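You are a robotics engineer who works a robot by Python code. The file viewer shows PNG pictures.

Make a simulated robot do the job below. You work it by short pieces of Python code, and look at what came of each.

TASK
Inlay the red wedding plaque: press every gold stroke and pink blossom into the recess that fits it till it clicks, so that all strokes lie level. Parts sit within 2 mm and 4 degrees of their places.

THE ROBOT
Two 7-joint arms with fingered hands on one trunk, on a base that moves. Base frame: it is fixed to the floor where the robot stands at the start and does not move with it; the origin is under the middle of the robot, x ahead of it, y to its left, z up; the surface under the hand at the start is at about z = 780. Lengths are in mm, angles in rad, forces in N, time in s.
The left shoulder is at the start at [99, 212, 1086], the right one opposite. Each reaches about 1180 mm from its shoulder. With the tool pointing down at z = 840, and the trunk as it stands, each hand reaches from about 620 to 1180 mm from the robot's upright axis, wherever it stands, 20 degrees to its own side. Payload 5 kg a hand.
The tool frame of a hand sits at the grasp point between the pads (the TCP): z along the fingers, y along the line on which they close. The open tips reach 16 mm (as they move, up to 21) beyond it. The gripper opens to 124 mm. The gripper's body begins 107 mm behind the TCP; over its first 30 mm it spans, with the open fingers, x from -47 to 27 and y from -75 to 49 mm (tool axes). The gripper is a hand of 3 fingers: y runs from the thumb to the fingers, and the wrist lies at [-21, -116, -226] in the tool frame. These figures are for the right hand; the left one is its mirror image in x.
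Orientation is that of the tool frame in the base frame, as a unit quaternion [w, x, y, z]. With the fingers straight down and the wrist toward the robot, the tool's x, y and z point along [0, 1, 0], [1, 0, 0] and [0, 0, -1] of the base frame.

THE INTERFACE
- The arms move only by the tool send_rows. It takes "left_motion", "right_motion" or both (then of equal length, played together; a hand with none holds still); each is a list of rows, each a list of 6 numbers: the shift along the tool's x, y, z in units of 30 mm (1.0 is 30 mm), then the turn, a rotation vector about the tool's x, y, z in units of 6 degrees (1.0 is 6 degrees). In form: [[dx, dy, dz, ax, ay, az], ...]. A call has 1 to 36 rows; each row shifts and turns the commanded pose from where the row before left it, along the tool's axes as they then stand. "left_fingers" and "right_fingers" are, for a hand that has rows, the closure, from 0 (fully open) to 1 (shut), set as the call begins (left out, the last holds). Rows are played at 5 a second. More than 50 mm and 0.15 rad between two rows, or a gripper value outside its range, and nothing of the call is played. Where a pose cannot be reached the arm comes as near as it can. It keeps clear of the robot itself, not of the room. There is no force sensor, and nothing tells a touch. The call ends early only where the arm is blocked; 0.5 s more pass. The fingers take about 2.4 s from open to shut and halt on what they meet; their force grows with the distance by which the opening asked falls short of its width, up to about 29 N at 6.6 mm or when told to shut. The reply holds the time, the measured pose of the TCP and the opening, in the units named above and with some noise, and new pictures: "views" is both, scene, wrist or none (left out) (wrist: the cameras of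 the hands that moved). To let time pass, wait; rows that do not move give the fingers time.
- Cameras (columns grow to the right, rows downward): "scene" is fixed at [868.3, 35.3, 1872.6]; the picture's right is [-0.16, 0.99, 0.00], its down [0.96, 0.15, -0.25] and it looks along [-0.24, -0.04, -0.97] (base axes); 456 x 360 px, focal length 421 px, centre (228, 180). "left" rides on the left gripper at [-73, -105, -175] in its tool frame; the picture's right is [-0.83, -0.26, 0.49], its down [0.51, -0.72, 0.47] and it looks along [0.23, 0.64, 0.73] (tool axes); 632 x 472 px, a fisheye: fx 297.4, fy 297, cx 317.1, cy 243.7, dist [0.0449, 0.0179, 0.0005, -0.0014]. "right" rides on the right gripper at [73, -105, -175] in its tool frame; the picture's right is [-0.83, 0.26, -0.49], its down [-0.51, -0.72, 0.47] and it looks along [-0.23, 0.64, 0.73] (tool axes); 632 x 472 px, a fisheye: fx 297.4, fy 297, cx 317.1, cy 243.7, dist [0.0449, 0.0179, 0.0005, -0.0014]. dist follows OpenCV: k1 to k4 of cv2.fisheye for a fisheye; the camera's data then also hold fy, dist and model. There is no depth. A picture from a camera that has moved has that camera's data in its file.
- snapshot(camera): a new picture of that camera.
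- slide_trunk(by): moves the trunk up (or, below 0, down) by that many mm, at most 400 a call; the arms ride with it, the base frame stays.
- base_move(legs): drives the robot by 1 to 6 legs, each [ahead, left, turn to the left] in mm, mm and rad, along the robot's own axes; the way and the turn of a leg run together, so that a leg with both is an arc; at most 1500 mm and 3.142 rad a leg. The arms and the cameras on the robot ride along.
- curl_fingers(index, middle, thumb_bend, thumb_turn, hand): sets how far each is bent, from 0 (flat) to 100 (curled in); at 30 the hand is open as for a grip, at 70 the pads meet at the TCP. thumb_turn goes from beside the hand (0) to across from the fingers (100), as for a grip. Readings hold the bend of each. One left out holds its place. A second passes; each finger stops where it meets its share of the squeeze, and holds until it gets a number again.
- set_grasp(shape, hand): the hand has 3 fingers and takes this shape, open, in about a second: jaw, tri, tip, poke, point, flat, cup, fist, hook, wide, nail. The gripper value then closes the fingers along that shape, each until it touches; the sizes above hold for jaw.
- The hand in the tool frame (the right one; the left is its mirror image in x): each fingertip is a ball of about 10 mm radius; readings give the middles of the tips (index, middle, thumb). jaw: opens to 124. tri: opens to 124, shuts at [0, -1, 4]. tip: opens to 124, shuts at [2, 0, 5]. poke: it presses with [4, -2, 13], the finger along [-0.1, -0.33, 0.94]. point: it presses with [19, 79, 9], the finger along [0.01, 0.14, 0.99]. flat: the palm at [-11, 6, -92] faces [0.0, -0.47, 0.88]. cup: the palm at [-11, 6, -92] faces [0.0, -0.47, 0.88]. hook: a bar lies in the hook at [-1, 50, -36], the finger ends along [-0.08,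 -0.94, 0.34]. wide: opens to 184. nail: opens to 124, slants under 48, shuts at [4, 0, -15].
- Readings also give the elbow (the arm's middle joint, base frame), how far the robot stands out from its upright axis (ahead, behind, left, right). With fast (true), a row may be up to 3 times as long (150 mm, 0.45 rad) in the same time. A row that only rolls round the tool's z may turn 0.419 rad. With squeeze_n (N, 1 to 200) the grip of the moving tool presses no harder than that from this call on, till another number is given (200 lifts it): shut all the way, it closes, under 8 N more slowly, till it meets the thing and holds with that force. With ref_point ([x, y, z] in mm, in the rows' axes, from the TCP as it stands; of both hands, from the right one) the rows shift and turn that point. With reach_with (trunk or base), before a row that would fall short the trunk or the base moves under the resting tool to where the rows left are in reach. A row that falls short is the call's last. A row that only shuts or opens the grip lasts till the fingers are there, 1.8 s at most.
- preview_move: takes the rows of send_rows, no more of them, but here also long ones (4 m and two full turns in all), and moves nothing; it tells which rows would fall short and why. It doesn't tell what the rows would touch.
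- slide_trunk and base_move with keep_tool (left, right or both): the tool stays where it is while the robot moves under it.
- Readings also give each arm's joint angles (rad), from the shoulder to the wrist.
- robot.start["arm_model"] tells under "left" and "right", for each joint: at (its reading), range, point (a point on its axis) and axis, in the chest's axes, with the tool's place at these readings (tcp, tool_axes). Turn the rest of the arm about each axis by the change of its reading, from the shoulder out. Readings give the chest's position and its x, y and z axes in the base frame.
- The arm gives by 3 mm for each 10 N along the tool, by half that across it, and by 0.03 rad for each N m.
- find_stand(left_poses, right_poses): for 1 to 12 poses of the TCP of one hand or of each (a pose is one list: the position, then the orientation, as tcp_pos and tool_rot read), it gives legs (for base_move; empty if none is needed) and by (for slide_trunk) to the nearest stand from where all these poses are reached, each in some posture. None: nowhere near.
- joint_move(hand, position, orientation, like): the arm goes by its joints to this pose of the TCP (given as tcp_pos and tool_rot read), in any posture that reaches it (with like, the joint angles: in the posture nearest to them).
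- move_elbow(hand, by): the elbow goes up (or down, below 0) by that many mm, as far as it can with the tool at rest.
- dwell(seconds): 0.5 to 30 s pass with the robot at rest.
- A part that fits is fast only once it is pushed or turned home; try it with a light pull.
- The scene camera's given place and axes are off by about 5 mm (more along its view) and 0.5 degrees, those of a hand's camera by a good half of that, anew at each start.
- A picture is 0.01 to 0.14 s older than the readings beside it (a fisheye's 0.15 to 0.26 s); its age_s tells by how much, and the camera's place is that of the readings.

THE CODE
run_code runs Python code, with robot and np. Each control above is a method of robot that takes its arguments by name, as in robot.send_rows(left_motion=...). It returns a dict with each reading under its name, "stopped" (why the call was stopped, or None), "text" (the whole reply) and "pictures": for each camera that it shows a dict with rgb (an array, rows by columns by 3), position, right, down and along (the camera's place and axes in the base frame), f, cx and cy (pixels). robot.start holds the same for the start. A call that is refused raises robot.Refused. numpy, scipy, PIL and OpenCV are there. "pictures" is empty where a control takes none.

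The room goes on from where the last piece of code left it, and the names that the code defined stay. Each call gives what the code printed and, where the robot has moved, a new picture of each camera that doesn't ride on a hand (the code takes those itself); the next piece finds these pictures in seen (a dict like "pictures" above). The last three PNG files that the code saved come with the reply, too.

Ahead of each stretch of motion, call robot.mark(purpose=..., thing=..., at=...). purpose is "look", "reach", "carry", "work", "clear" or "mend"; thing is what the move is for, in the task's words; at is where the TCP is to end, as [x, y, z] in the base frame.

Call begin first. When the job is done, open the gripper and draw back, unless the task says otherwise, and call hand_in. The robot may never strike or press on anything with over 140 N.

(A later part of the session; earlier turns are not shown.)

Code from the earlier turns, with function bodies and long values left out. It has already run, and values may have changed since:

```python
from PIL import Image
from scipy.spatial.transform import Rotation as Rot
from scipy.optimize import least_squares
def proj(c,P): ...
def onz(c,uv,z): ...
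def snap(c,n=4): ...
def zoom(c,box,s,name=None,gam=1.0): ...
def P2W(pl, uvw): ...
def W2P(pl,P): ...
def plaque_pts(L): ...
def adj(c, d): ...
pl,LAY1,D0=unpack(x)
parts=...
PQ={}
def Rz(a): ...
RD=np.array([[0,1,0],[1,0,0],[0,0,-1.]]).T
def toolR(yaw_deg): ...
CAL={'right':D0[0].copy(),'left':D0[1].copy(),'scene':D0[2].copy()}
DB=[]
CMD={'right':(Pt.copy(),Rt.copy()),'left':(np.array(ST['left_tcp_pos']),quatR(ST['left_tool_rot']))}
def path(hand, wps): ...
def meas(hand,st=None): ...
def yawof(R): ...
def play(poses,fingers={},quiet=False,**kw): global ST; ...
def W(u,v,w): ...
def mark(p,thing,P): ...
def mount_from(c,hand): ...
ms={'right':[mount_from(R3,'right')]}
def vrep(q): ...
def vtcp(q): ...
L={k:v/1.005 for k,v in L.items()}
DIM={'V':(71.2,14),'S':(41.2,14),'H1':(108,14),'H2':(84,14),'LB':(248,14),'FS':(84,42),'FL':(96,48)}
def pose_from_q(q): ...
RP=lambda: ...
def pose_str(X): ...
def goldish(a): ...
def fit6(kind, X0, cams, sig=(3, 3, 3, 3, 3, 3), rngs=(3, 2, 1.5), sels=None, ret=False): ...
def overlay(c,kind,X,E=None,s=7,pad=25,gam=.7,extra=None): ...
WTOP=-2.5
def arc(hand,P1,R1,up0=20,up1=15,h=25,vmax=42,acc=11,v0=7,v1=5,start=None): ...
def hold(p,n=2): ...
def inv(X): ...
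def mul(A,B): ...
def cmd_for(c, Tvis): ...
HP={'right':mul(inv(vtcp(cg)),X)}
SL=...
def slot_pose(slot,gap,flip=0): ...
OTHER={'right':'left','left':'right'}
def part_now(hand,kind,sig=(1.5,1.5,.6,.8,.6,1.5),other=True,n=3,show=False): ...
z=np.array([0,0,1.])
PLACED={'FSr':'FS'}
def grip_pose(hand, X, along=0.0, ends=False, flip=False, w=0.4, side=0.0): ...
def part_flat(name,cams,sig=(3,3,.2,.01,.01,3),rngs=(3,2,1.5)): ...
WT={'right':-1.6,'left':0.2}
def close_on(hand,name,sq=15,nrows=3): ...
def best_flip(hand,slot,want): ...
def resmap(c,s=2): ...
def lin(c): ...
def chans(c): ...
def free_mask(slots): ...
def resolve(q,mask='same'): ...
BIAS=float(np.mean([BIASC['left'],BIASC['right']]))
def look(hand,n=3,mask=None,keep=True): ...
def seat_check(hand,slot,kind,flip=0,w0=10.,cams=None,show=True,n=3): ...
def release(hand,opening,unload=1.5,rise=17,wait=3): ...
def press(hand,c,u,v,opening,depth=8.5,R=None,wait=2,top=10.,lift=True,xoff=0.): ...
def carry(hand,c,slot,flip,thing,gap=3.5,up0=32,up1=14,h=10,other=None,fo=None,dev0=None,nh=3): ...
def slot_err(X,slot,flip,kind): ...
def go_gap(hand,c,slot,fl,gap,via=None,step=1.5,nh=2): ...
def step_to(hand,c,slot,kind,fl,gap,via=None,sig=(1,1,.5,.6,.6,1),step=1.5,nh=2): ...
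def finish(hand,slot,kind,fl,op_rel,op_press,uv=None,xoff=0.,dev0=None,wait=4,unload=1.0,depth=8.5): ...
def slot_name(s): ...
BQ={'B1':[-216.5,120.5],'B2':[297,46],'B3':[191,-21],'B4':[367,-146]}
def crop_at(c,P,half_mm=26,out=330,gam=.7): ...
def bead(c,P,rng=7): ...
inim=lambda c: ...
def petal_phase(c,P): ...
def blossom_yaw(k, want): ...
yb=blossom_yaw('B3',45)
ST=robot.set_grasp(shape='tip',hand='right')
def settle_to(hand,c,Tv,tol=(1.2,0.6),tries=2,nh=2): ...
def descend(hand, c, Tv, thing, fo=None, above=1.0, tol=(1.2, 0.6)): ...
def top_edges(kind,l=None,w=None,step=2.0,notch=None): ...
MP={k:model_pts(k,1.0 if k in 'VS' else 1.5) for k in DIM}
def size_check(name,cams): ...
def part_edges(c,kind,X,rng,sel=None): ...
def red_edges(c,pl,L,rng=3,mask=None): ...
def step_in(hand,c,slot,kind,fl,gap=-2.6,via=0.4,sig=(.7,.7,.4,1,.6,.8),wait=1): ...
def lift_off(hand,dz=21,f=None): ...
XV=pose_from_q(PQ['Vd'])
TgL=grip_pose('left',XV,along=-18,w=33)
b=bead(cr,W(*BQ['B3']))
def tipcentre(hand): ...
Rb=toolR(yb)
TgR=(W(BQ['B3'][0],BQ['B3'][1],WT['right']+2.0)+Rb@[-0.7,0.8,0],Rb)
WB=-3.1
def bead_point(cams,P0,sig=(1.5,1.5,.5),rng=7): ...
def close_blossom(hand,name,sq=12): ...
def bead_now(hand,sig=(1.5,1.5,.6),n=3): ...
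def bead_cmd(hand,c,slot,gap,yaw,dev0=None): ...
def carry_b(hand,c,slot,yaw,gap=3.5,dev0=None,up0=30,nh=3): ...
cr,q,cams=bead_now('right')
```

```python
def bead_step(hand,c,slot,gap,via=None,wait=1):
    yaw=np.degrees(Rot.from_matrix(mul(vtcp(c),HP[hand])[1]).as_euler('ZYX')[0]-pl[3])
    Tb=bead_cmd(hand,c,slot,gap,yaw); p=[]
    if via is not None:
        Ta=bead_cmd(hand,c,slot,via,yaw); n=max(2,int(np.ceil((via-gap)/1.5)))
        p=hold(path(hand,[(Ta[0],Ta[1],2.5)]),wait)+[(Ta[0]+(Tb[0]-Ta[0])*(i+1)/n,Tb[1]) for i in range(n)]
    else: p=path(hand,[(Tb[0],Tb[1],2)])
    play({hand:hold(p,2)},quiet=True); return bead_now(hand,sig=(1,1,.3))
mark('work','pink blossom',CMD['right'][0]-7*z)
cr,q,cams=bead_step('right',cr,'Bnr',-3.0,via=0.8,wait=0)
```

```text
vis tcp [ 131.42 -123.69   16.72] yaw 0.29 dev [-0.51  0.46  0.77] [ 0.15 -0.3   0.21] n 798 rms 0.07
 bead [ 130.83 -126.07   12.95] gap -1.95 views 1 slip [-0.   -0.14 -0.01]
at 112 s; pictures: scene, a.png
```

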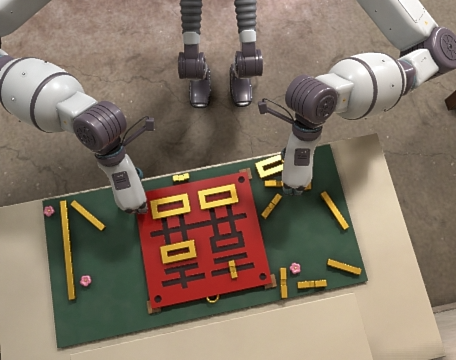

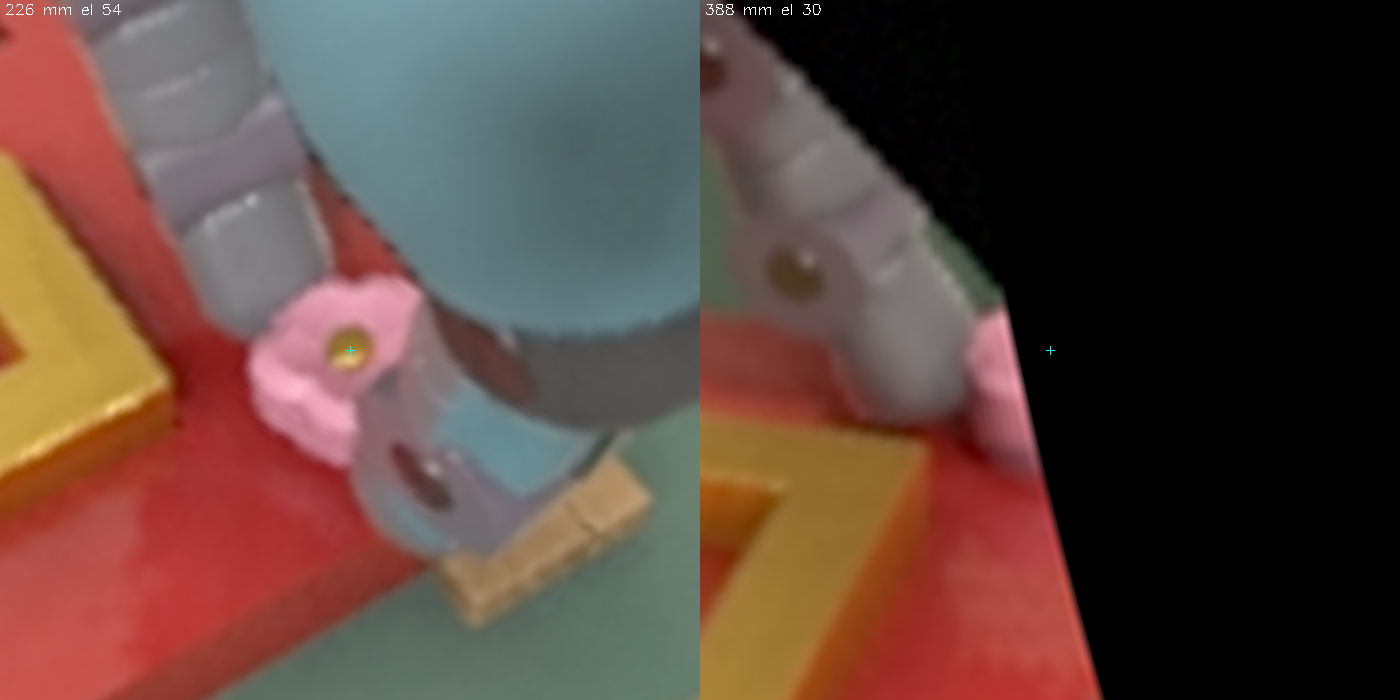

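```python
def bead_seat(hand,slot,n=3,cams=None):
    if cams is None:
        c=look(hand,n); o=look(OTHER[hand],n,keep=False); cams=[c]+([o] if o['nfit']>200 else [])
    P,k=bead_point(cams,W(SL[slot][0],SL[slot][1],9.5),(.2,.2,5)); print(slot,'bead',W2P(pl,P),'views',k)
    Image.fromarray(np.hstack([crop_at(c,P,45,700) for c in cams])).save('a.png'); return cams,W2P(pl,P)
def finish_b(hand,slot,dev0=None):
    release(hand,34,unload=1.0,rise=18); cams,q=bead_seat(hand,slot,2); c=cams[0]
    if q[2]>12: print('NOT IN'); return cams,q
    c['dev0']=np.array(dev0 if dev0 is not None else ((-.6,.2,-1.) if hand=='right' else (0,-.3,1.2)),float)
    R=toolR(yawof(CMD[hand][1])); t=W2P(pl,W(SL[slot][0],SL[slot][1],0)+R@[0,9.5,0]); mark('work','press pink blossom home',W(t[0],t[1],27))
    press(hand,c,t[0],t[1],0,wait=4,lift=False)
    P,R=CMD[hand]; back=R@[0,-8,0]
    play({hand:hold([(P+dz*z+back*s,R) for dz,s in ((5,0),(12,0),(19,.2),(24,.7),(26,1))],2)},{hand:.84},quiet=True)
    return bead_seat(hand,slot)
cams,q=finish_b('right','Bnr')
```

```text
right t=114.9 tcp [ 130.79 -123.59   35.18] yaw 0.27 dev [-1.14  0.56  0.23] [ 0.15 -0.07  0.2 ] w 32.2 tips [[1.1, 26.9, 4.4], [-12.1, -5.2, -57.1], [0.2, -27.1, 4.2]]  
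Bnr bead [ 131.24 -126.18   10.03] views 1
right t=117.6 tcp [ 130.14 -115.34   27.18] yaw -0.14 dev [-1.38  0.83 11.78] [ 0.03  0.11 -0.03] w 0.0 tips [[3.5, 6.4, 4.8], [-11.7, -4.6, -64.2], [-1.1, -8.9, 4.9]]  
Bnr bead [ 130.5  -125.68    8.48] views 1
at 119 s; pictures: scene, a.png
```

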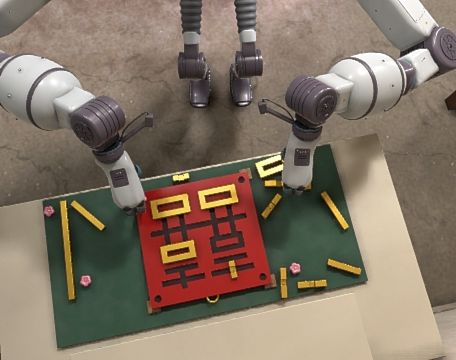

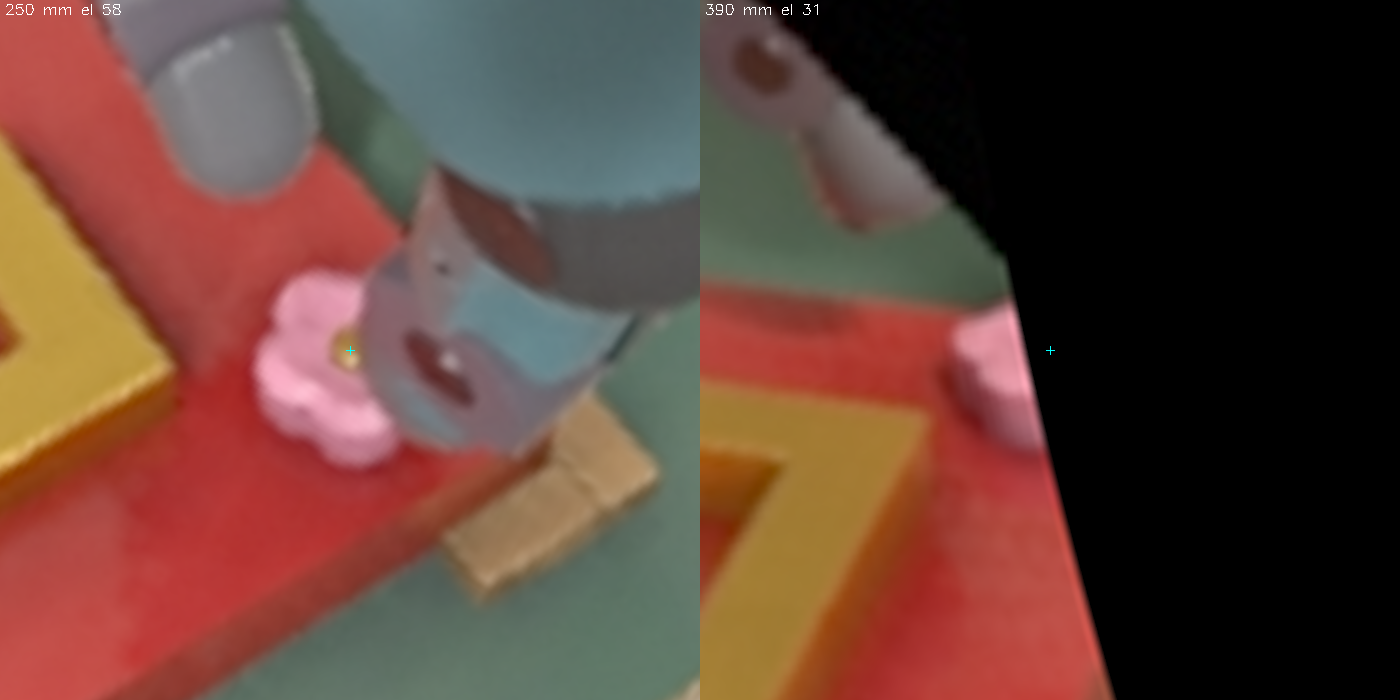

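```python
PLACED['Bnr']='B'; CUR={}
yb=blossom_yaw('B2',60); print(yb); Rb=toolR(yb)
Tb=(W(BQ['B2'][0],BQ['B2'][1],30),Rb)
mark('reach','pink blossom',Tb[0]-29*z)
play({'right':hold(arc('right',*Tb,up0=1,up1=3,h=6),1)},{'right':0.69})
cl=look('left'); vrep(cl); cr=look('right'); vrep(cr)
bead_seat('right','Bnr',cams=[cr]); Image.open('a.png').save('c.png')
XV,inf=part_flat('Vd',[cl]); print(tipcentre('left'))
TgL=grip_pose('left',XV,along=-18,w=WT['left']+2.0); TgL=(TgL[0]+TgL[1]@[0.8,0.8,0],TgL[1])
cl=descend('left',cl,TgL,'upright gold stroke',above=0.3,tol=(1.5,.7))
Image.fromarray(zoom(cl,(260,200,420,400),6,gam=.7)).save('b.png')
```

```text
68.72776506971151
right t=122.2 tcp [299.95  48.14  29.68] yaw 68.70 dev [ 0.56  0.99 -0.32] [ 0.12  0.23 -0.03] w 39.6 tips [[1.4, 28.3, 4.5], [-11.1, -4.4, -56.6], [-0.5, -29.5, 3.3]]  
 vis tcp [-242.5   -94.05   33.64] yaw -11.30 dev [-0.42 -0.19  0.64] [ 0.04  0.07 -0.03] n 858 rms 0.09
 vis tcp [297.4   46.68  28.36] yaw 68.74 dev [-1.99 -0.47 -1.64] [0.26 0.27 0.01] n 885 rms 0.16
Bnr bead [ 130.93 -125.98    9.74] views 1
Vd u -224.63 v -97.68 w -2.49 yaw -11.61 pitch -0.00 roll 0.00 [161] rms 0.18
[-1.1  -0.45  4.35]
 vis tcp [-243.1   -92.27    2.45] yaw -11.79 dev [-0.74  0.16  1.09] [ 0.07  0.1  -0.21] n 799 rms 0.09
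 vis tcp [-242.54  -91.96    1.27] yaw -11.28 dev [-0.5   0.81  0.66] [0.07 0.12 0.13] n 803 rms 0.08
at 125 s; pictures: scene, a.png, c.png, b.png
```

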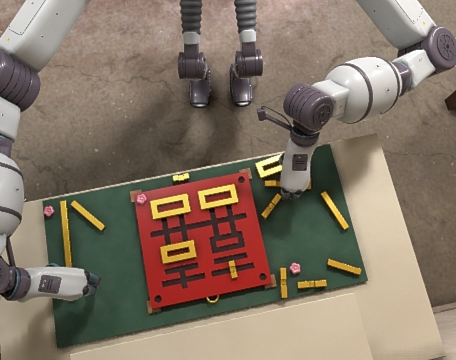

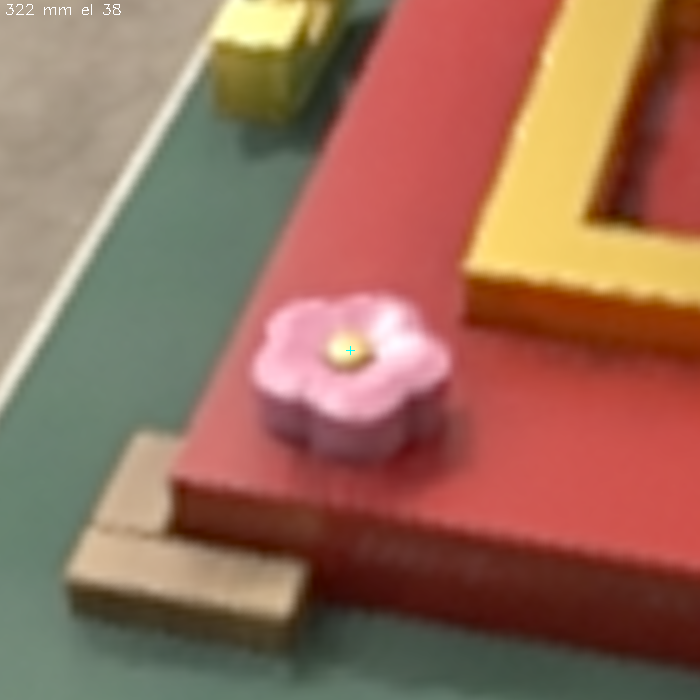

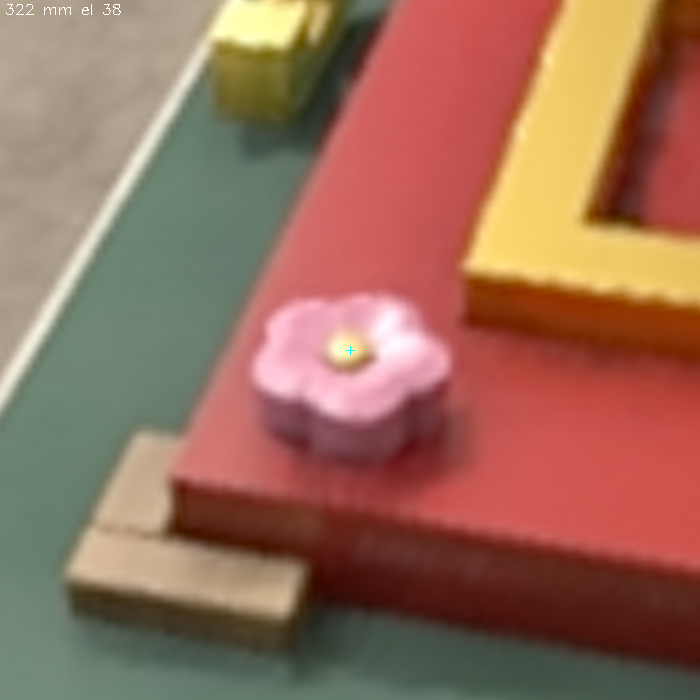

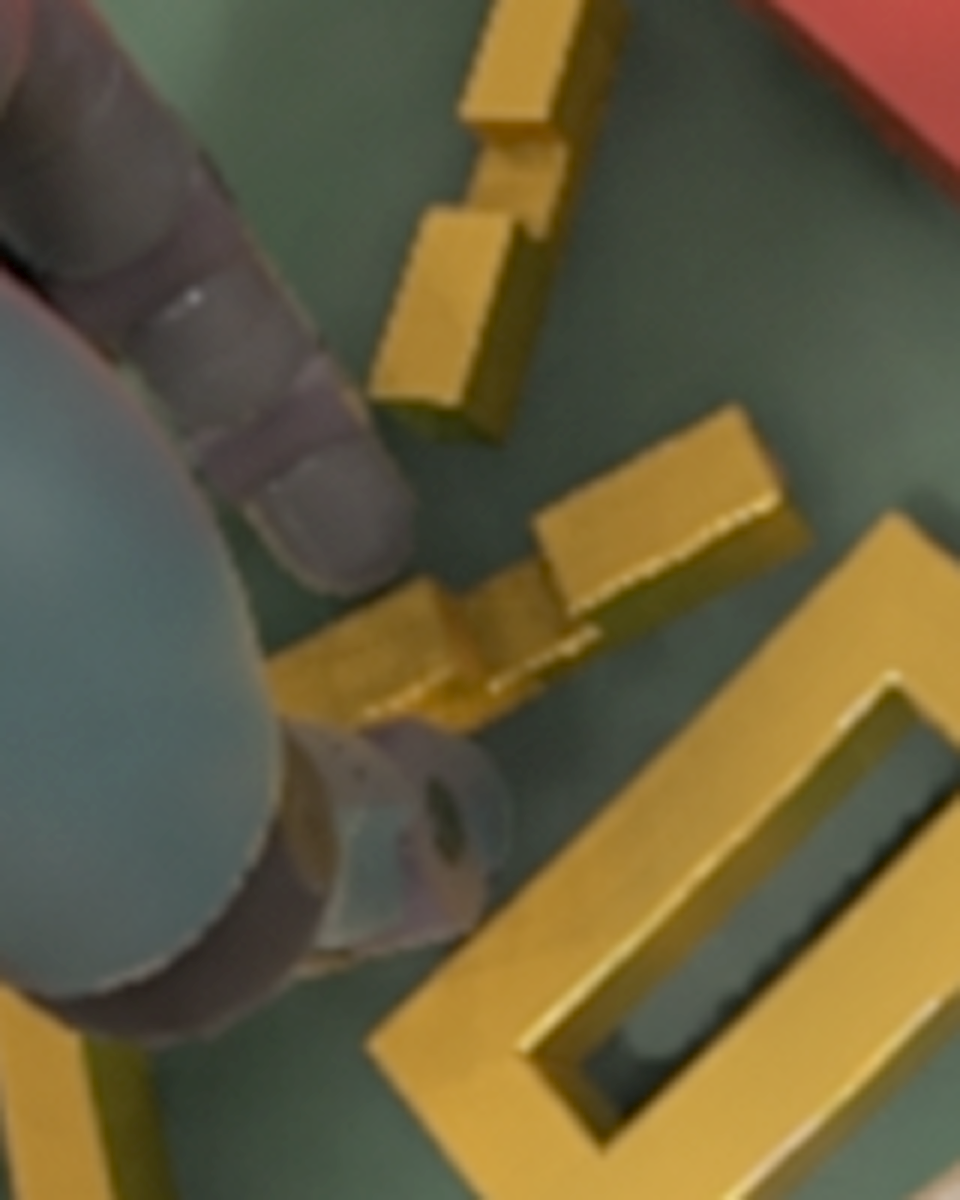

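```python
cl,X=close_on('left','Vd',nrows=2,sq=15)
fl=best_flip('left','V3',-90); CUR={'V3':'V'}
print(W2P(pl,mul(slot_pose('V3',13,fl),inv(HP['left']))[0]))
Image.open('a.png').save('c.png')
if abs(HP['left'][0][1])<4 and 9<ST['left_width']<16:
    carry('left',cl,'V3',fl,'upright gold stroke',gap=14,up0=32,up1=8,h=8,dev0=(0,-.3,1.0))
    cl,X,cams=part_now('left','V',sig=(1.5,1.5,1,2,2.5,2.5),show=True); print('  corner err %.2f, gap %.2f..%.2f'%slot_err(X,'V3',fl,'V'))
```

```text
left t=126.1 tcp [-240.27  -93.21    1.58] yaw -11.26 dev [ 1.77 -0.43  0.97] [-0.03  0.34  0.15] w 9.0 tips [[-4.3, 11.9, 4.9], [13.2, -4.1, -65.7], [1.0, -16.6, 3.4]]  
 vis tcp [-242.47  -92.16    1.14] yaw -11.29 dev [-0.43  0.62  0.53] [0.1  0.15 0.12] n 800 rms 0.08
Vd u -224.22 v -97.10 w -2.51 yaw -13.39 pitch -0.01 roll -0.01 [71] rms 0.56
 in hand [-18.86  -1.27   3.64]
[ 40.53 -13.01  32.15]
at 126 s; pictures: scene, a.png, c.png
```

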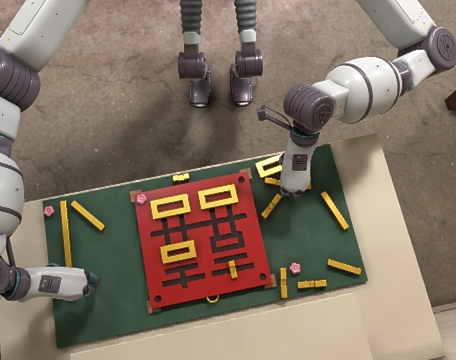

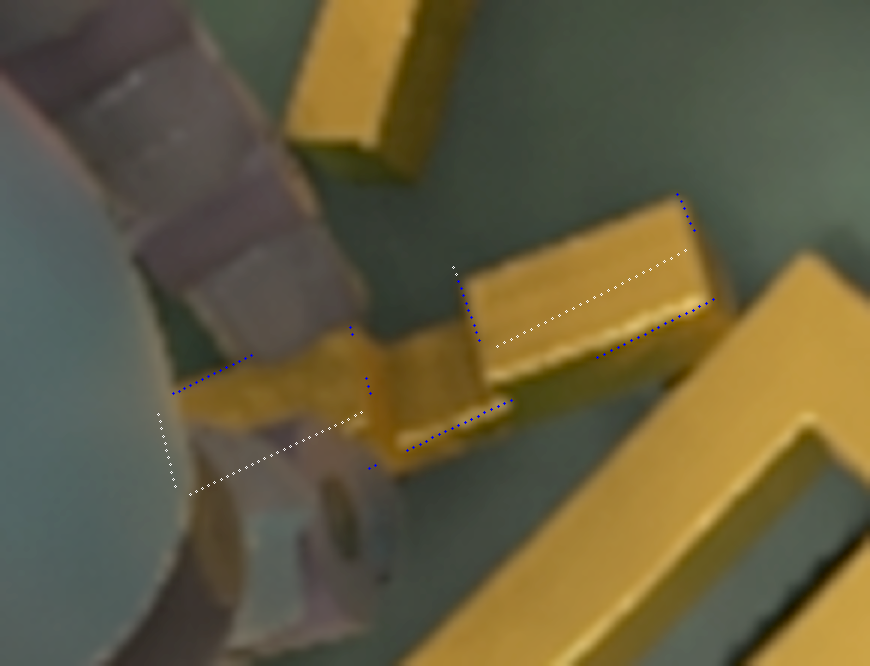

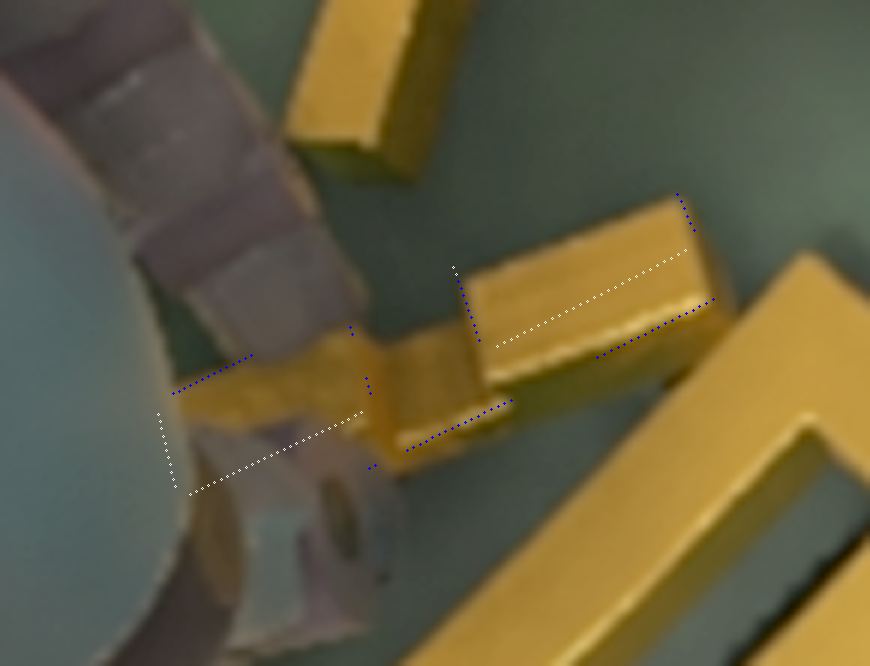

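```python
def search_pose(kind,X0,cams,pivot,yaws=np.arange(-15,15.1,3),dys=(-2,0,2),pitches=(0,),sig=(2,2,.2,.3,.2,3),top=3):
    M=MP[kind]; out=[]
    for a in yaws:
      for dy in dys:
        for pt in pitches:
            Rr=X0[1]@Rot.from_euler('ZY',[a,pt],degrees=True).as_matrix(); X=(X0[0]+X0[1]@pivot-Rr@pivot+Rr@[0,dy,0],Rr)
            s=0
            for c in cams:
                e,n,ok,b,sg=part_edges(c,kind,X,2.0); s+=(ok&(M['typ']==0)).sum()
            out.append((s,X))
    out.sort(key=lambda t:-t[0]); best=None
    for s,X in out[:top]:
        X1,inf=fit6(kind,X,cams,sig); sc=sum(inf['n'])/(1+(inf['rms']/.25)**2)
        if best is None or sc>best[0]: best=(sc,X1,inf)
    return best[1],best[2]
def close_on(hand,name,sq=15,nrows=2,along=0.):
    play({hand:[CMD[hand]]*nrows},{hand:1.0},squeeze_n=sq)
    c=look(hand,4); vrep(c); return refind(hand,name,c,along)
def refind(hand,name,c,along):
    kind=parts[name][0]; q=PQ[name].copy(); q[3]=WTOP
    X,inf=search_pose(kind,pose_from_q(q),[c],np.array([along,0,0.])); HP[hand]=mul(inv(vtcp(c)),X)
    print(name,pose_str(X),inf['n'],'rms %.2f'%inf['rms'],' in hand',HP[hand][0])
    Image.fromarray(overlay(c,kind,X,inf['E'][0],s=6)).save('c.png'); return c,X,inf
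cl,X,inf=refind('left','Vd',cl,-18)
X2,inf2=fit6('V',X,[cl],(2,2,.3,4,2,3)); print(pose_str(X2),inf2['n'],inf2['rms'],inf2['sd'])
part_flat('FS1',[cl]);
```

```text
Vd u -225.32 v -100.34 w -2.51 yaw -20.15 pitch -0.02 roll -0.15 [154] rms 0.24  in hand [-18.43  -4.66   3.64]
u -225.16 v -100.34 w -2.51 yaw -21.08 pitch -1.74 roll -1.28 [153] 0.18253168109775905 [0.16 0.16 0.28 0.66 1.09 0.59]
FS1 u -220.86 v -148.40 w -2.80 yaw 8.92 pitch -0.00 roll -0.00 [260] rms 0.19
at 126 s; pictures: c.png
```

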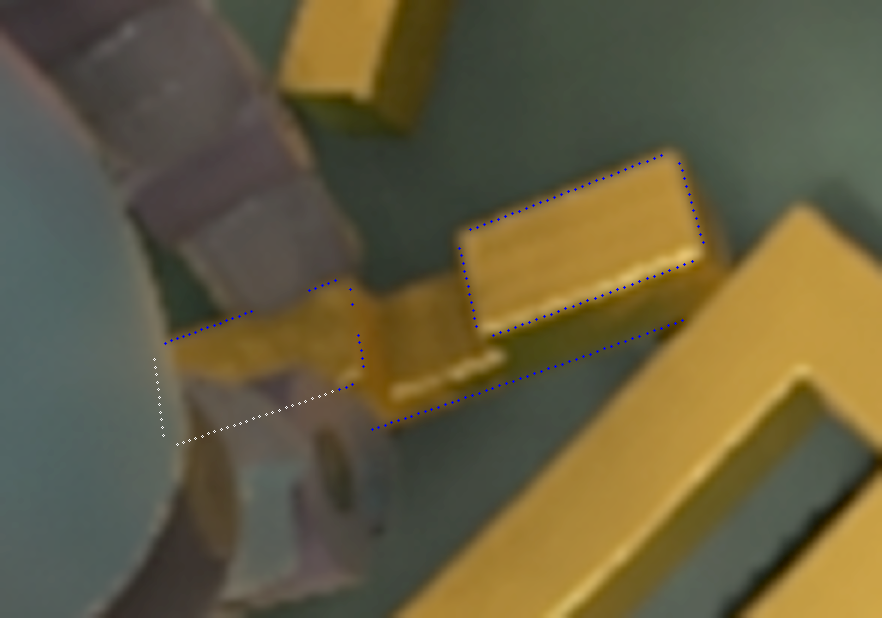

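```python
def part_now(hand,kind,sig=(1.5,1.5,.6,.8,.6,1.5),other=True,n=3,show=False,pivot=None):
    c=look(hand,n); cams=[c]
    if other: 
        o=look(OTHER[hand],n,keep=False)
        if o['nfit']>200: cams.append(o)
    T=vtcp(c); Xp=mul(T,HP[hand]); X,inf=fit6(kind,Xp,cams,sig)
    if pivot is not None:
        X2,inf2=search_pose(kind,Xp,cams,np.array([pivot,0,-3.]),yaws=(-6,-3,0,3,6),dys=(0,),pitches=(-6,-3,0,3,6),sig=sig,top=2)
        if sum(inf2['n'])/(1+(inf2['rms']/.25)**2)>1.1*sum(inf['n'])/(1+(inf['rms']/.25)**2): X,inf=X2,inf2
    HP[hand]=mul(inv(T),X); D=mul(inv(Xp),X)
    vrep(c); print(' part',pose_str(X),'gap %.2f'%(W2P(pl,X[0])[2]-WTOP-18),inf['n'],'rms %.2f'%inf['rms'],'slip',D[0],np.degrees(Rot.from_matrix(D[1]).as_rotvec()),'sd',inf['sd'])
    if show:
        Image.fromarray(overlay(c,kind,X,inf['E'][0],s=6)).save('a.png')
        if len(cams)>1: Image.fromarray(overlay(cams[1],kind,X,inf['E'][1],s=7)).save('b.png')
    return c,X,cams
fl=best_flip('left','V3',-90)
carry('left',cl,'V3',fl,'upright gold stroke',gap=14.5,up0=34,up1=7,h=8,dev0=(0,-.3,1.0))
cl,X,cams=part_now('left','V',sig=(1.5,1.5,1.5,2,3,3),show=True,pivot=-18); print('  corner err %.2f, gap %.2f..%.2f'%slot_err(X,'V3',fl,'V'))
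print(bead_point([cl,cams[1]],W(SL['Bnr'][0],SL['Bnr'][1],9.5),(1,1,5))[0].__class__, W2P(pl,bead_point([cl],W(SL['Bnr'][0],SL['Bnr'][1],9.5),(.1,.1,5))[0]))
Image.fromarray(np.hstack([cl['rgb'],cams[1]['rgb']])).save('c.png')
```

```text
left t=129.7 tcp [ 41.98 -14.48  34.58] yaw -80.96 dev [ 0.27 -1.8   1.92] [0.21 0.12 0.3 ] w 8.9 tips [[-4.3, 11.9, 4.9], [13.1, -2.7, -71.2], [-0.7, -16.1, 2.9]]  
 vis tcp [ 41.44 -14.86  34.66] yaw -81.01 dev [-0.27 -2.18  2.  ] [0.25 0.17 0.25] n 455 rms 0.12
 part u 40.67 v -34.87 w 31.29 yaw -85.81 pitch 0.37 roll -1.07 gap 15.79 [145, 134] rms 0.11 slip [1.1  0.95 0.3 ] [-0.93  0.29  4.06] sd [0.1  0.11 0.18 0.53 0.45 0.29]
  corner err 3.50, gap 15.43..16.15
<class 'numpy.ndarray'> [ 130.93 -126.03    8.99]
at 130 s; pictures: scene, a.png, b.png, c.png
```

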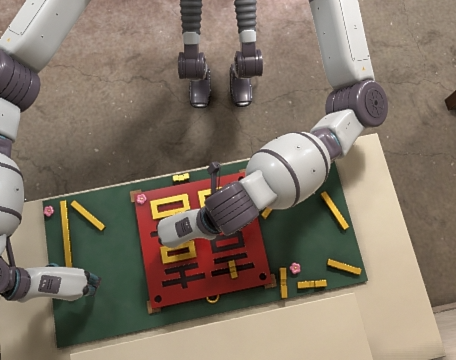

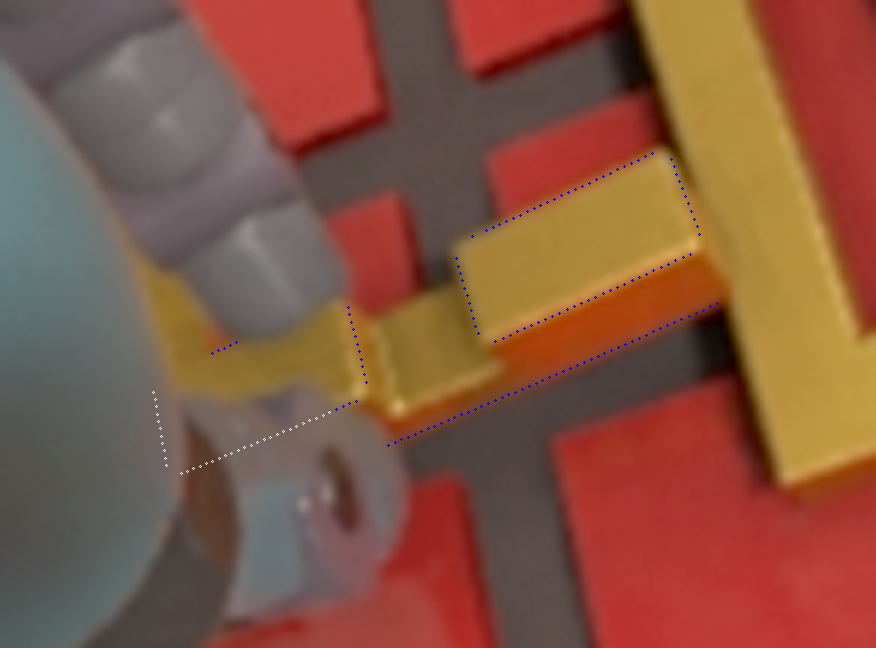

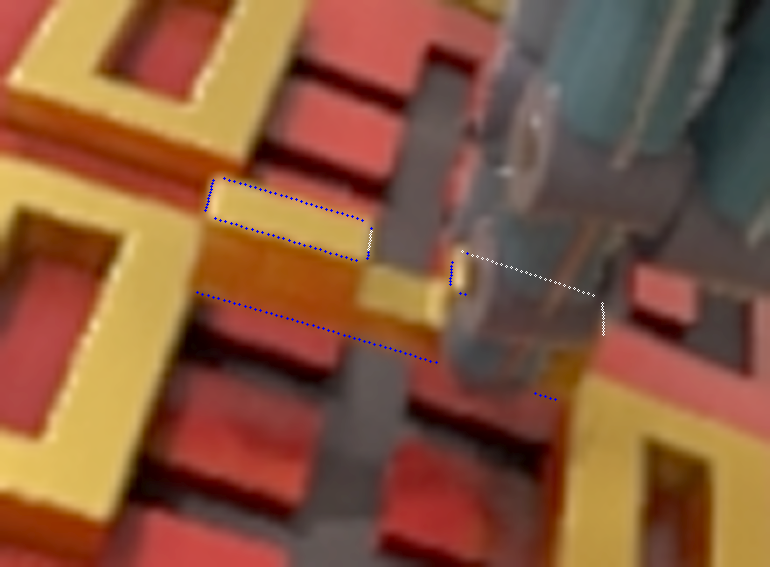

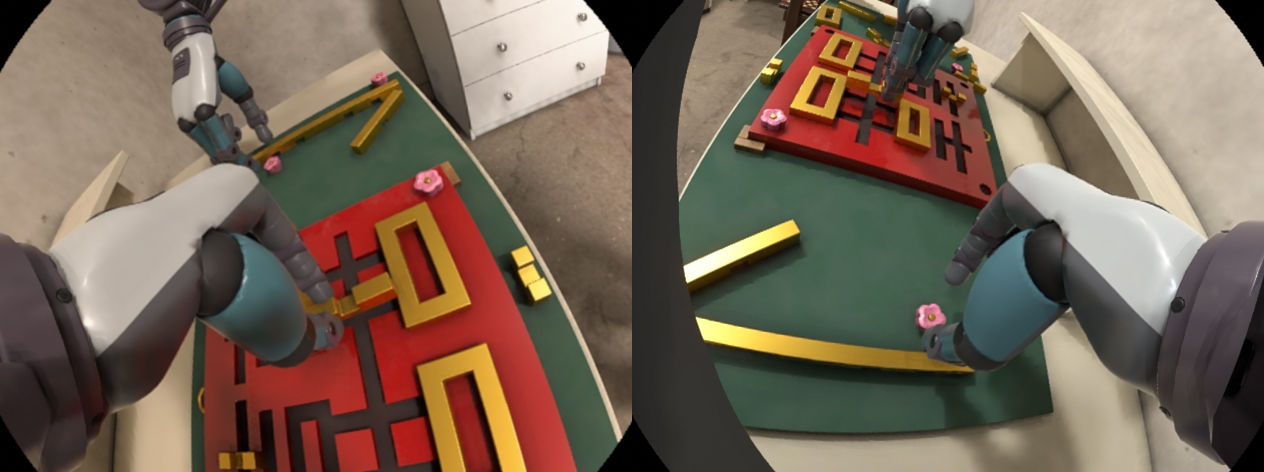

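```python
WS=9.55
def foot(s,kind,Q,m):
    u,v,a=SL[s]; l,w=DIM[kind]
    if a: l,w=w,l
    ins=(np.abs(Q[:,0]-u)<l/2+m)&(np.abs(Q[:,1]-v)<w/2+m)
    if kind[0]=='F': ins&=~((np.abs(Q[:,0]-u)<l/2-14-m)&(np.abs(Q[:,1]-v)<w/2-14-m))
    return ins
def abut_sel(s,kind,X,others):
    M=MP[kind]; Q=W2P(pl,X[0]+(M['P']+2*M['F'])@X[1].T); sel=np.ones(len(Q),bool)
    for o,k in others.items():
        if o!=s and k!='B': sel&=~foot(o,k,Q,1.0)
    return sel
def landmarks(placed,cur):
    Ps=[];Ns=[];Ts=[];Fs=[]
    for s,kind in placed.items():
        if kind=='B': continue
        u,v,a=SL[s]; X=pose_from_q([u,v,np.radians(a),WS]); M=MP[kind]; m=(M['typ']==0)&abut_sel(s,kind,X,{**placed,**cur}); m&=(np.arange(len(m))//2)%(3 if kind in 'VS' else 2)==0
        Ps.append(X[0]+M['P'][m]@X[1].T); Ns.append(M['N'][m]@X[1].T); Ts.append(M['T'][m]@X[1].T); Fs.append(M['F'][m]@X[1].T)
    if not Ps: return None
    P=np.concatenate(Ps); return dict(P=P,N=np.concatenate(Ns),T=np.concatenate(Ts),F=np.concatenate(Fs),typ=np.zeros(len(P)))
I0=(np.zeros(3),np.eye(3))
def solve_cam(c0,mask=None,rngs=(5,3,2,1.5),prior=(2.,.008),verbose=False):
    d=np.zeros(6); P,N,K=plaque_pts(L); P=P2W(pl,P); pr=np.array([prior[0]]*3+[prior[1]]*3)
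    lm=landmarks(*c0['lm']) if c0.get('lm') else None
    if lm is not None: cen=lm['P'].mean(0); MP['_lm']=dict(lm,P=lm['P']-cen)
    for rng in rngs:
        ca=adj(c0,d); e,n,ok=red_edges(ca,pl,L,rng,mask); Pa,ea,na,ba,sa=P[ok],e[ok],n[ok],np.full(ok.sum(),BIAS),np.where(K[ok]==2,.45,.3)
        if lm is not None and rng<4:
            e2,n2,o2,b2,s2=part_edges(ca,'_lm',(cen,np.eye(3)),rng); Pa,ea,na,ba,sa=np.r_[Pa,lm['P'][o2]],np.r_[ea,e2[o2]],np.r_[na,n2[o2]],np.r_[ba,b2[o2]],np.r_[sa,np.full(o2.sum(),.45)]
        f=lambda d: np.r_[(np.sum((proj(adj(c0,d),Pa)-ea)*na,1)-ba)/sa,d/pr*3]
        s=least_squares(f,d,loss='cauchy',x_scale=pr); d=s.x
    c=adj(c0,d); c['nfit']=len(Pa); c['rms']=float(np.median(np.abs(s.fun[:-6]*sa))*1.48) if len(Pa) else 0; c['dd']=d; c['E']=(e,n,ok)
    return c
def look(hand,n=3,mask=None,keep=True):
    c=snap(hand,n); c['cam']=hand; c['mask']=free_mask({**PLACED,**CUR}); c['lm']=(dict(PLACED),dict(CUR)); c['st']=ST; c['cmd']=(CMD[hand][0].copy(),CMD[hand][1].copy())
    ms.setdefault(hand,[]).append(mount_from(c,hand))
    q=solve_cam(adj(c,CAL[hand]),c['mask']); c['d']=q['dd']; q['raw']=c
    if keep and q['nfit']>400 and np.linalg.norm(q['dd'][:3])<3: DB.append(c)
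    if len(DB)>70: del DB[30]
    return q
for v in cams:
    v['raw']['lm']=(dict(PLACED),dict(CUR)); vrep(v); vrep(resolve(v))
c2=dict(cl); 
go_gap('left',cl,'V3',fl,12.0,step=2.5)
cl,X,cams=part_now('left','V',sig=(.8,.8,.5,1,1,1),show=True); print('  corner err %.2f, gap %.2f..%.2f'%slot_err(X,'V3',fl,'V'))
```

```text
vis tcp [ 41.44 -14.86  34.66] yaw -81.01 dev [-0.27 -2.18  2.  ] [0.25 0.17 0.25] n 455 rms 0.12
 vis tcp [ 41.46 -14.82  34.66] yaw -81.01 dev [-0.25 -2.14  1.99] [0.25 0.2  0.25] n 733 rms 0.15
 vis tcp [297.7   46.97  29.16] yaw 68.61 dev [-1.7  -0.18 -0.84] [ 0.07  0.23 -0.12] n 582 rms 0.15
 vis tcp [297.26  47.1   28.61] yaw 68.60 dev [-2.13 -0.05 -1.39] [ 0.12  0.23 -0.12] n 1040 rms 0.18
 vis tcp [ 42.69 -11.54  30.5 ] yaw -85.60 dev [ 0.29 -1.74  1.71] [-0.08 -0.02 -0.15] n 734 rms 0.17
 part u 40.55 v -31.43 w 26.99 yaw -90.16 pitch 0.57 roll -0.06 gap 11.49 [144, 137] rms 0.11 slip [-0.01  0.15 -0.19] [-0.43  0.51  0.25] sd [0.1  0.1  0.13 0.48 0.32 0.24]
  corner err 0.69, gap 11.13..11.86
at 131 s; pictures: scene, a.png, b.png
```

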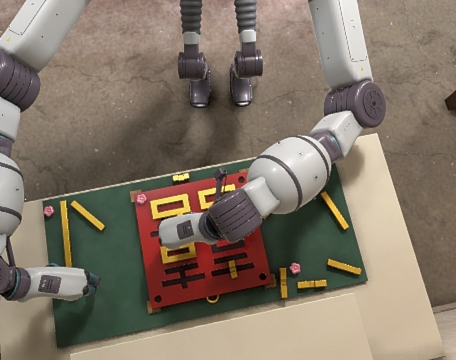

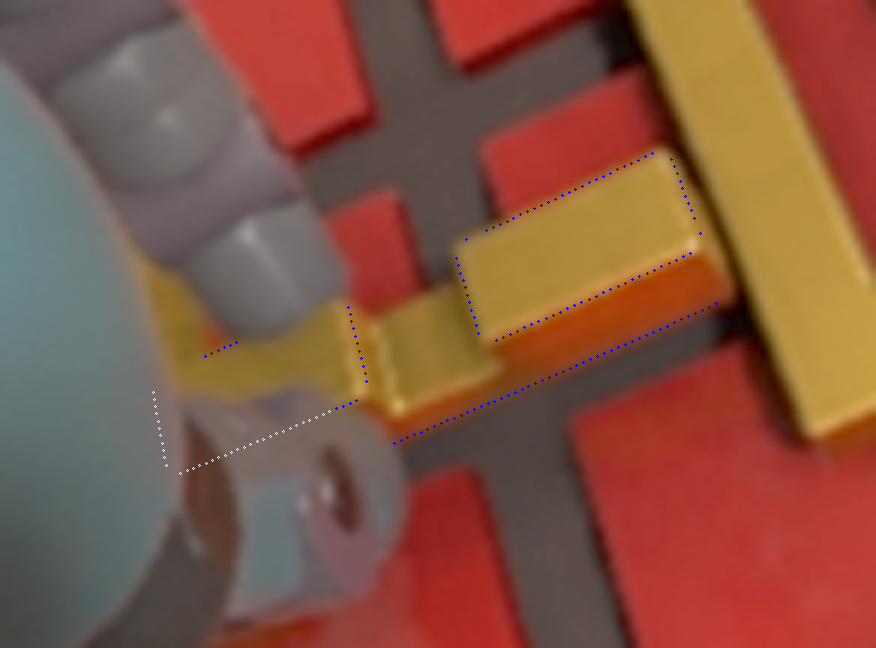

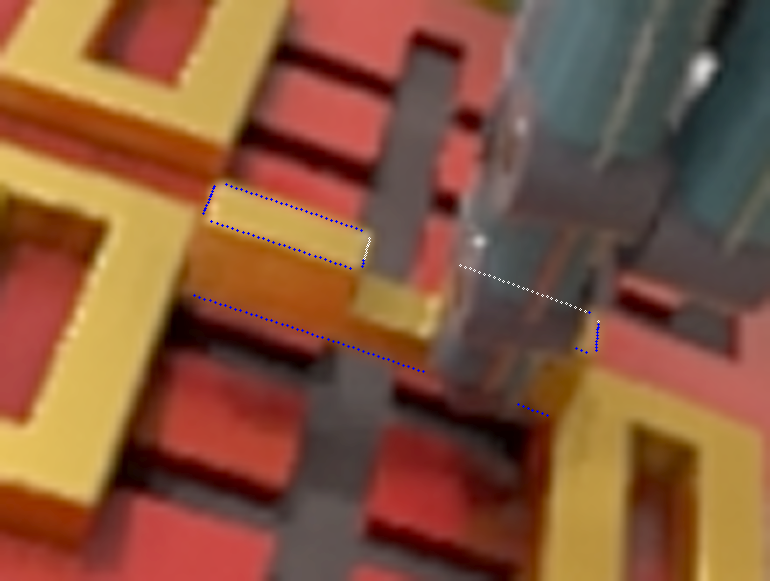

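```python
mark('work','upright gold stroke',CMD['left'][0]-13*z)
cl,X,cams=step_in('left',cl,'V3','V',fl,gap=1.2,via=11.3,sig=(.8,.8,.6,1,2,1),wait=0)
```

```text
vis tcp [ 41.84 -11.88  19.37] yaw -85.07 dev [ 0.11 -1.66  1.07] [ 0.13 -0.03  0.22] n 738 rms 0.18
 part u 39.95 v -31.86 w 16.15 yaw -89.52 pitch 0.28 roll 0.06 gap 0.65 [152, 105] rms 0.12 slip [0.03 0.06 0.11] [0.25 0.2  0.11] sd [0.1  0.1  0.16 0.48 0.4  0.26]
  corner err 0.31, gap 0.47..0.83
at 133 s; pictures: scene, a.png, b.png
```

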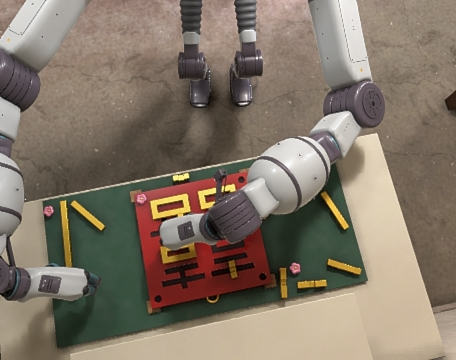

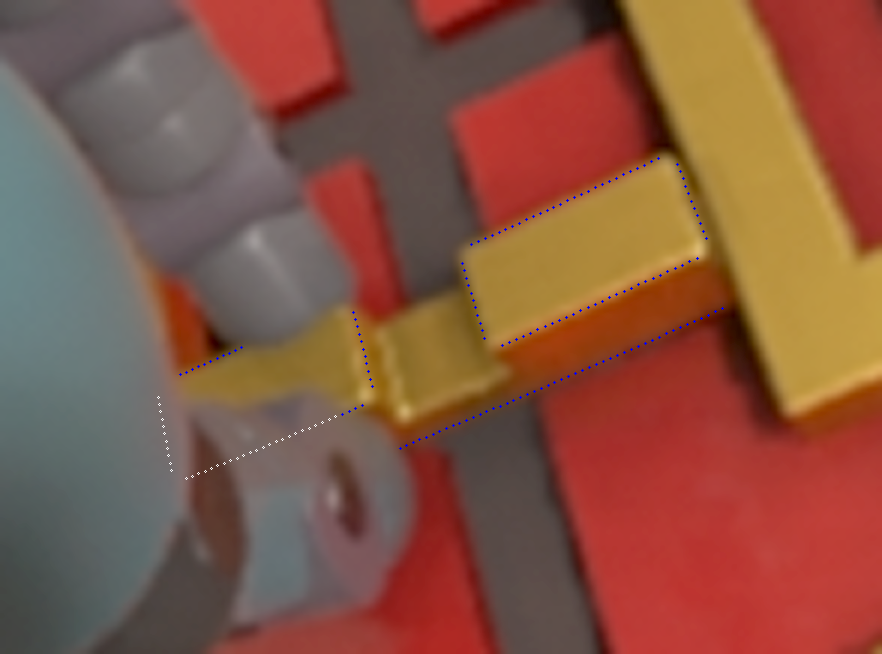

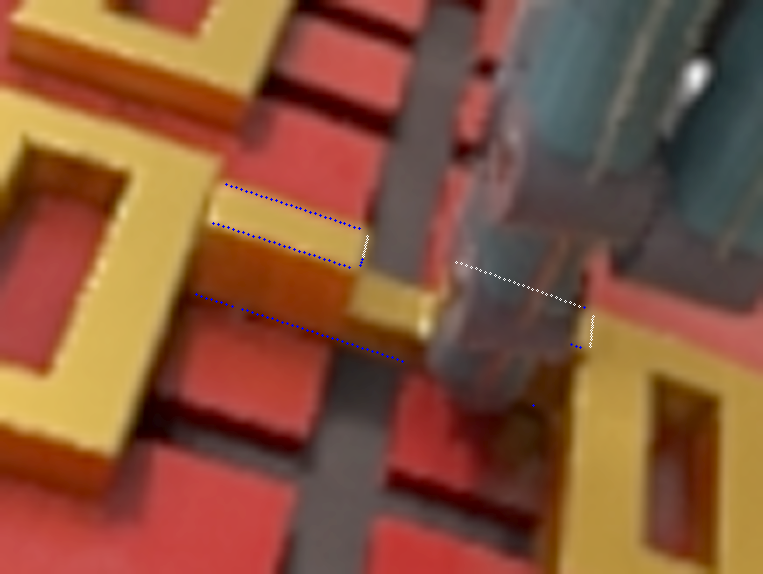

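```python
def seat_check(hand,slot,kind,flip=0,w0=10.,cams=None,show=True,n=3):
    if cams is None:
        c=look(hand,n); o=look(OTHER[hand],n,keep=False); cams=[c]+([o] if o['nfit']>200 else [])
    u,v,a=SL[slot]; X0=pose_from_q([u,v,np.radians(a+flip),w0]); sel=abut_sel(slot,kind,X0,PLACED)
    X,inf=fit6(kind,X0,cams,(.4,.4,3,1.,1.5,.5),sels=[sel]*len(cams))
    print(slot,pose_str(X),inf['n'],'rms %.2f'%inf['rms'],'sd',inf['sd'][[2,3,4]])
    if show:
        Image.fromarray(overlay(cams[0],kind,X,inf['E'][0],s=6)).save('a.png')
        if len(cams)>1: Image.fromarray(overlay(cams[1],kind,X,inf['E'][1],s=7)).save('b.png')
    return cams,X
def thumb_press(hand,c,u,v,top,R=None,depth=12.,wait=3,dev0=None,after=(0,-10),fopen=.8,rise=14):
    P,Rv=vtcp(c); R=toolR(yawof(CMD[hand][1])) if R is None else R
    if dev0 is None: dev0=np.clip(W2P(pl,P)-W2P(pl,c['cmd'][0]),-2,2)*np.array([.8,.8,.6])
    Pc=W(u,v,WT[hand]+18+top)+R@[0,9.5,0]-RP()@np.array(dev0,float); mark('work','press gold stroke or blossom home',Pc)
    p=path(hand,[(Pc+(15-top+2)*z,R,9)]); p=hold(p,max(0,wait-len(p)))
    p+=[(Pc+a*z,R) for a in np.arange(2.,-depth+1,-3.4)]+[(Pc-depth*z,R)]*3
    play({hand:p},{hand:1.0},squeeze_n=200,quiet=True)
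    print(' press: give %.1f mm'%(meas(hand)[0][2]-CMD[hand][0][2]-dev0[2]),ST[hand+'_fingertips'])
    P,R=CMD[hand]; back=R@[after[0],after[1],0]; H=depth+10-top+rise
    play({hand:hold([(P+dz*H*z+back*s,R) for dz,s in ((.2,0),(.48,0),(.75,.2),(.93,.7),(1,1))],2)},{hand:fopen},quiet=True)
cl,X,cams=step_in('left',cl,'V3','V',fl,gap=-2.4,via=0.4,sig=(.8,.8,.6,1,2,1),wait=0)
e,g0,g1=slot_err(X,'V3',fl,'V')
if g1<-0.7:
    release('left',22,unload=1.0,wait=2); cams,X=seat_check('left','V3','V',fl,10.7,n=2)
```

```text
vis tcp [ 42.23 -12.    17.03] yaw -85.55 dev [ 0.33 -1.73  1.88] [0.07 0.17 0.21] n 733 rms 0.17
 part u 40.14 v -31.93 w 13.94 yaw -90.02 pitch -0.22 roll 0.07 gap -1.56 [104, 64] rms 0.11 slip [-0.05 -0.01 -0.04] [ 0.08 -0.02 -0.01] sd [0.1  0.1  0.15 0.59 0.37 0.24]
  corner err 0.22, gap -1.71..-1.41
left t=135.7 tcp [ 41.76 -11.94  35.58] yaw -85.53 dev [-0.15 -1.67  2.43] [-0.04  0.03  0.23] w 24.8 tips [[-2.1, 21.1, 5.4], [12.9, -4.7, -57.1], [-1.3, -22.3, 3.2]]  
V3 u 39.81 v -31.96 w 10.76 yaw -89.75 pitch -0.13 roll 0.47 [114, 88] rms 0.10 sd [0.13 0.6  0.32]
at 136 s; pictures: scene, a.png, b.png
```

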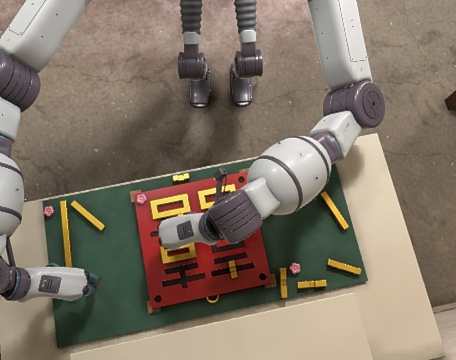

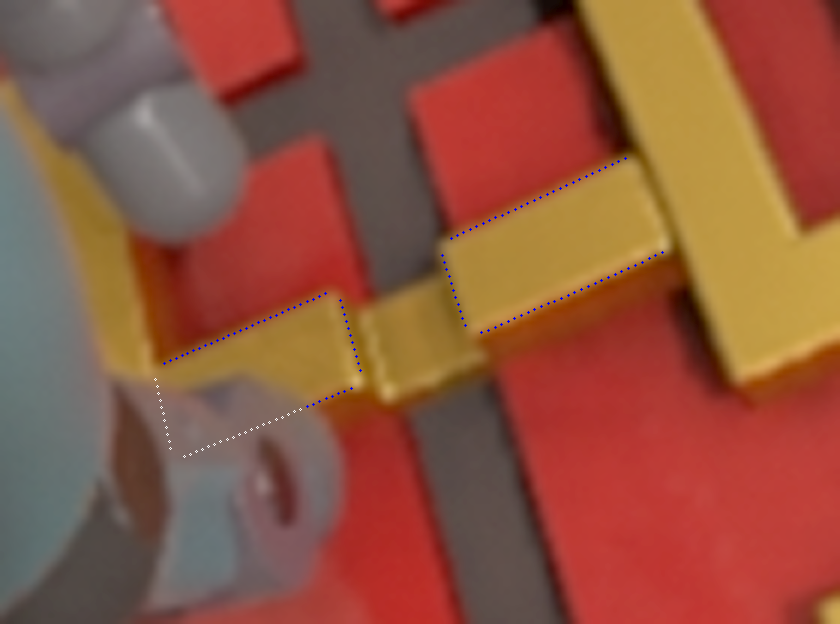

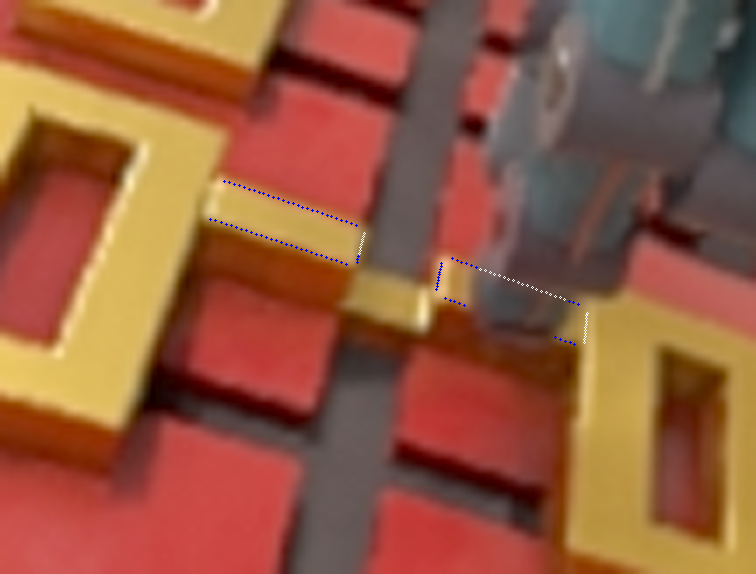

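```python
thumb_press('left',cams[0],SL['V3'][0],SL['V3'][1],6.8,after=(16,-6),rise=11)
cams,X=seat_check('left','V3','V',fl,10.)
```

```text
press: give 7.4 mm [[-3.7, 5.8, 4.9], [12.1, -5.4, -68.3], [-0.3, -5.7, 3.0]]
V3 u 39.99 v -32.06 w 9.63 yaw -90.10 pitch -0.01 roll 0.72 [109, 97] rms 0.13 sd [0.12 0.63 0.29]
at 140 s; pictures: scene, a.png, b.png
```

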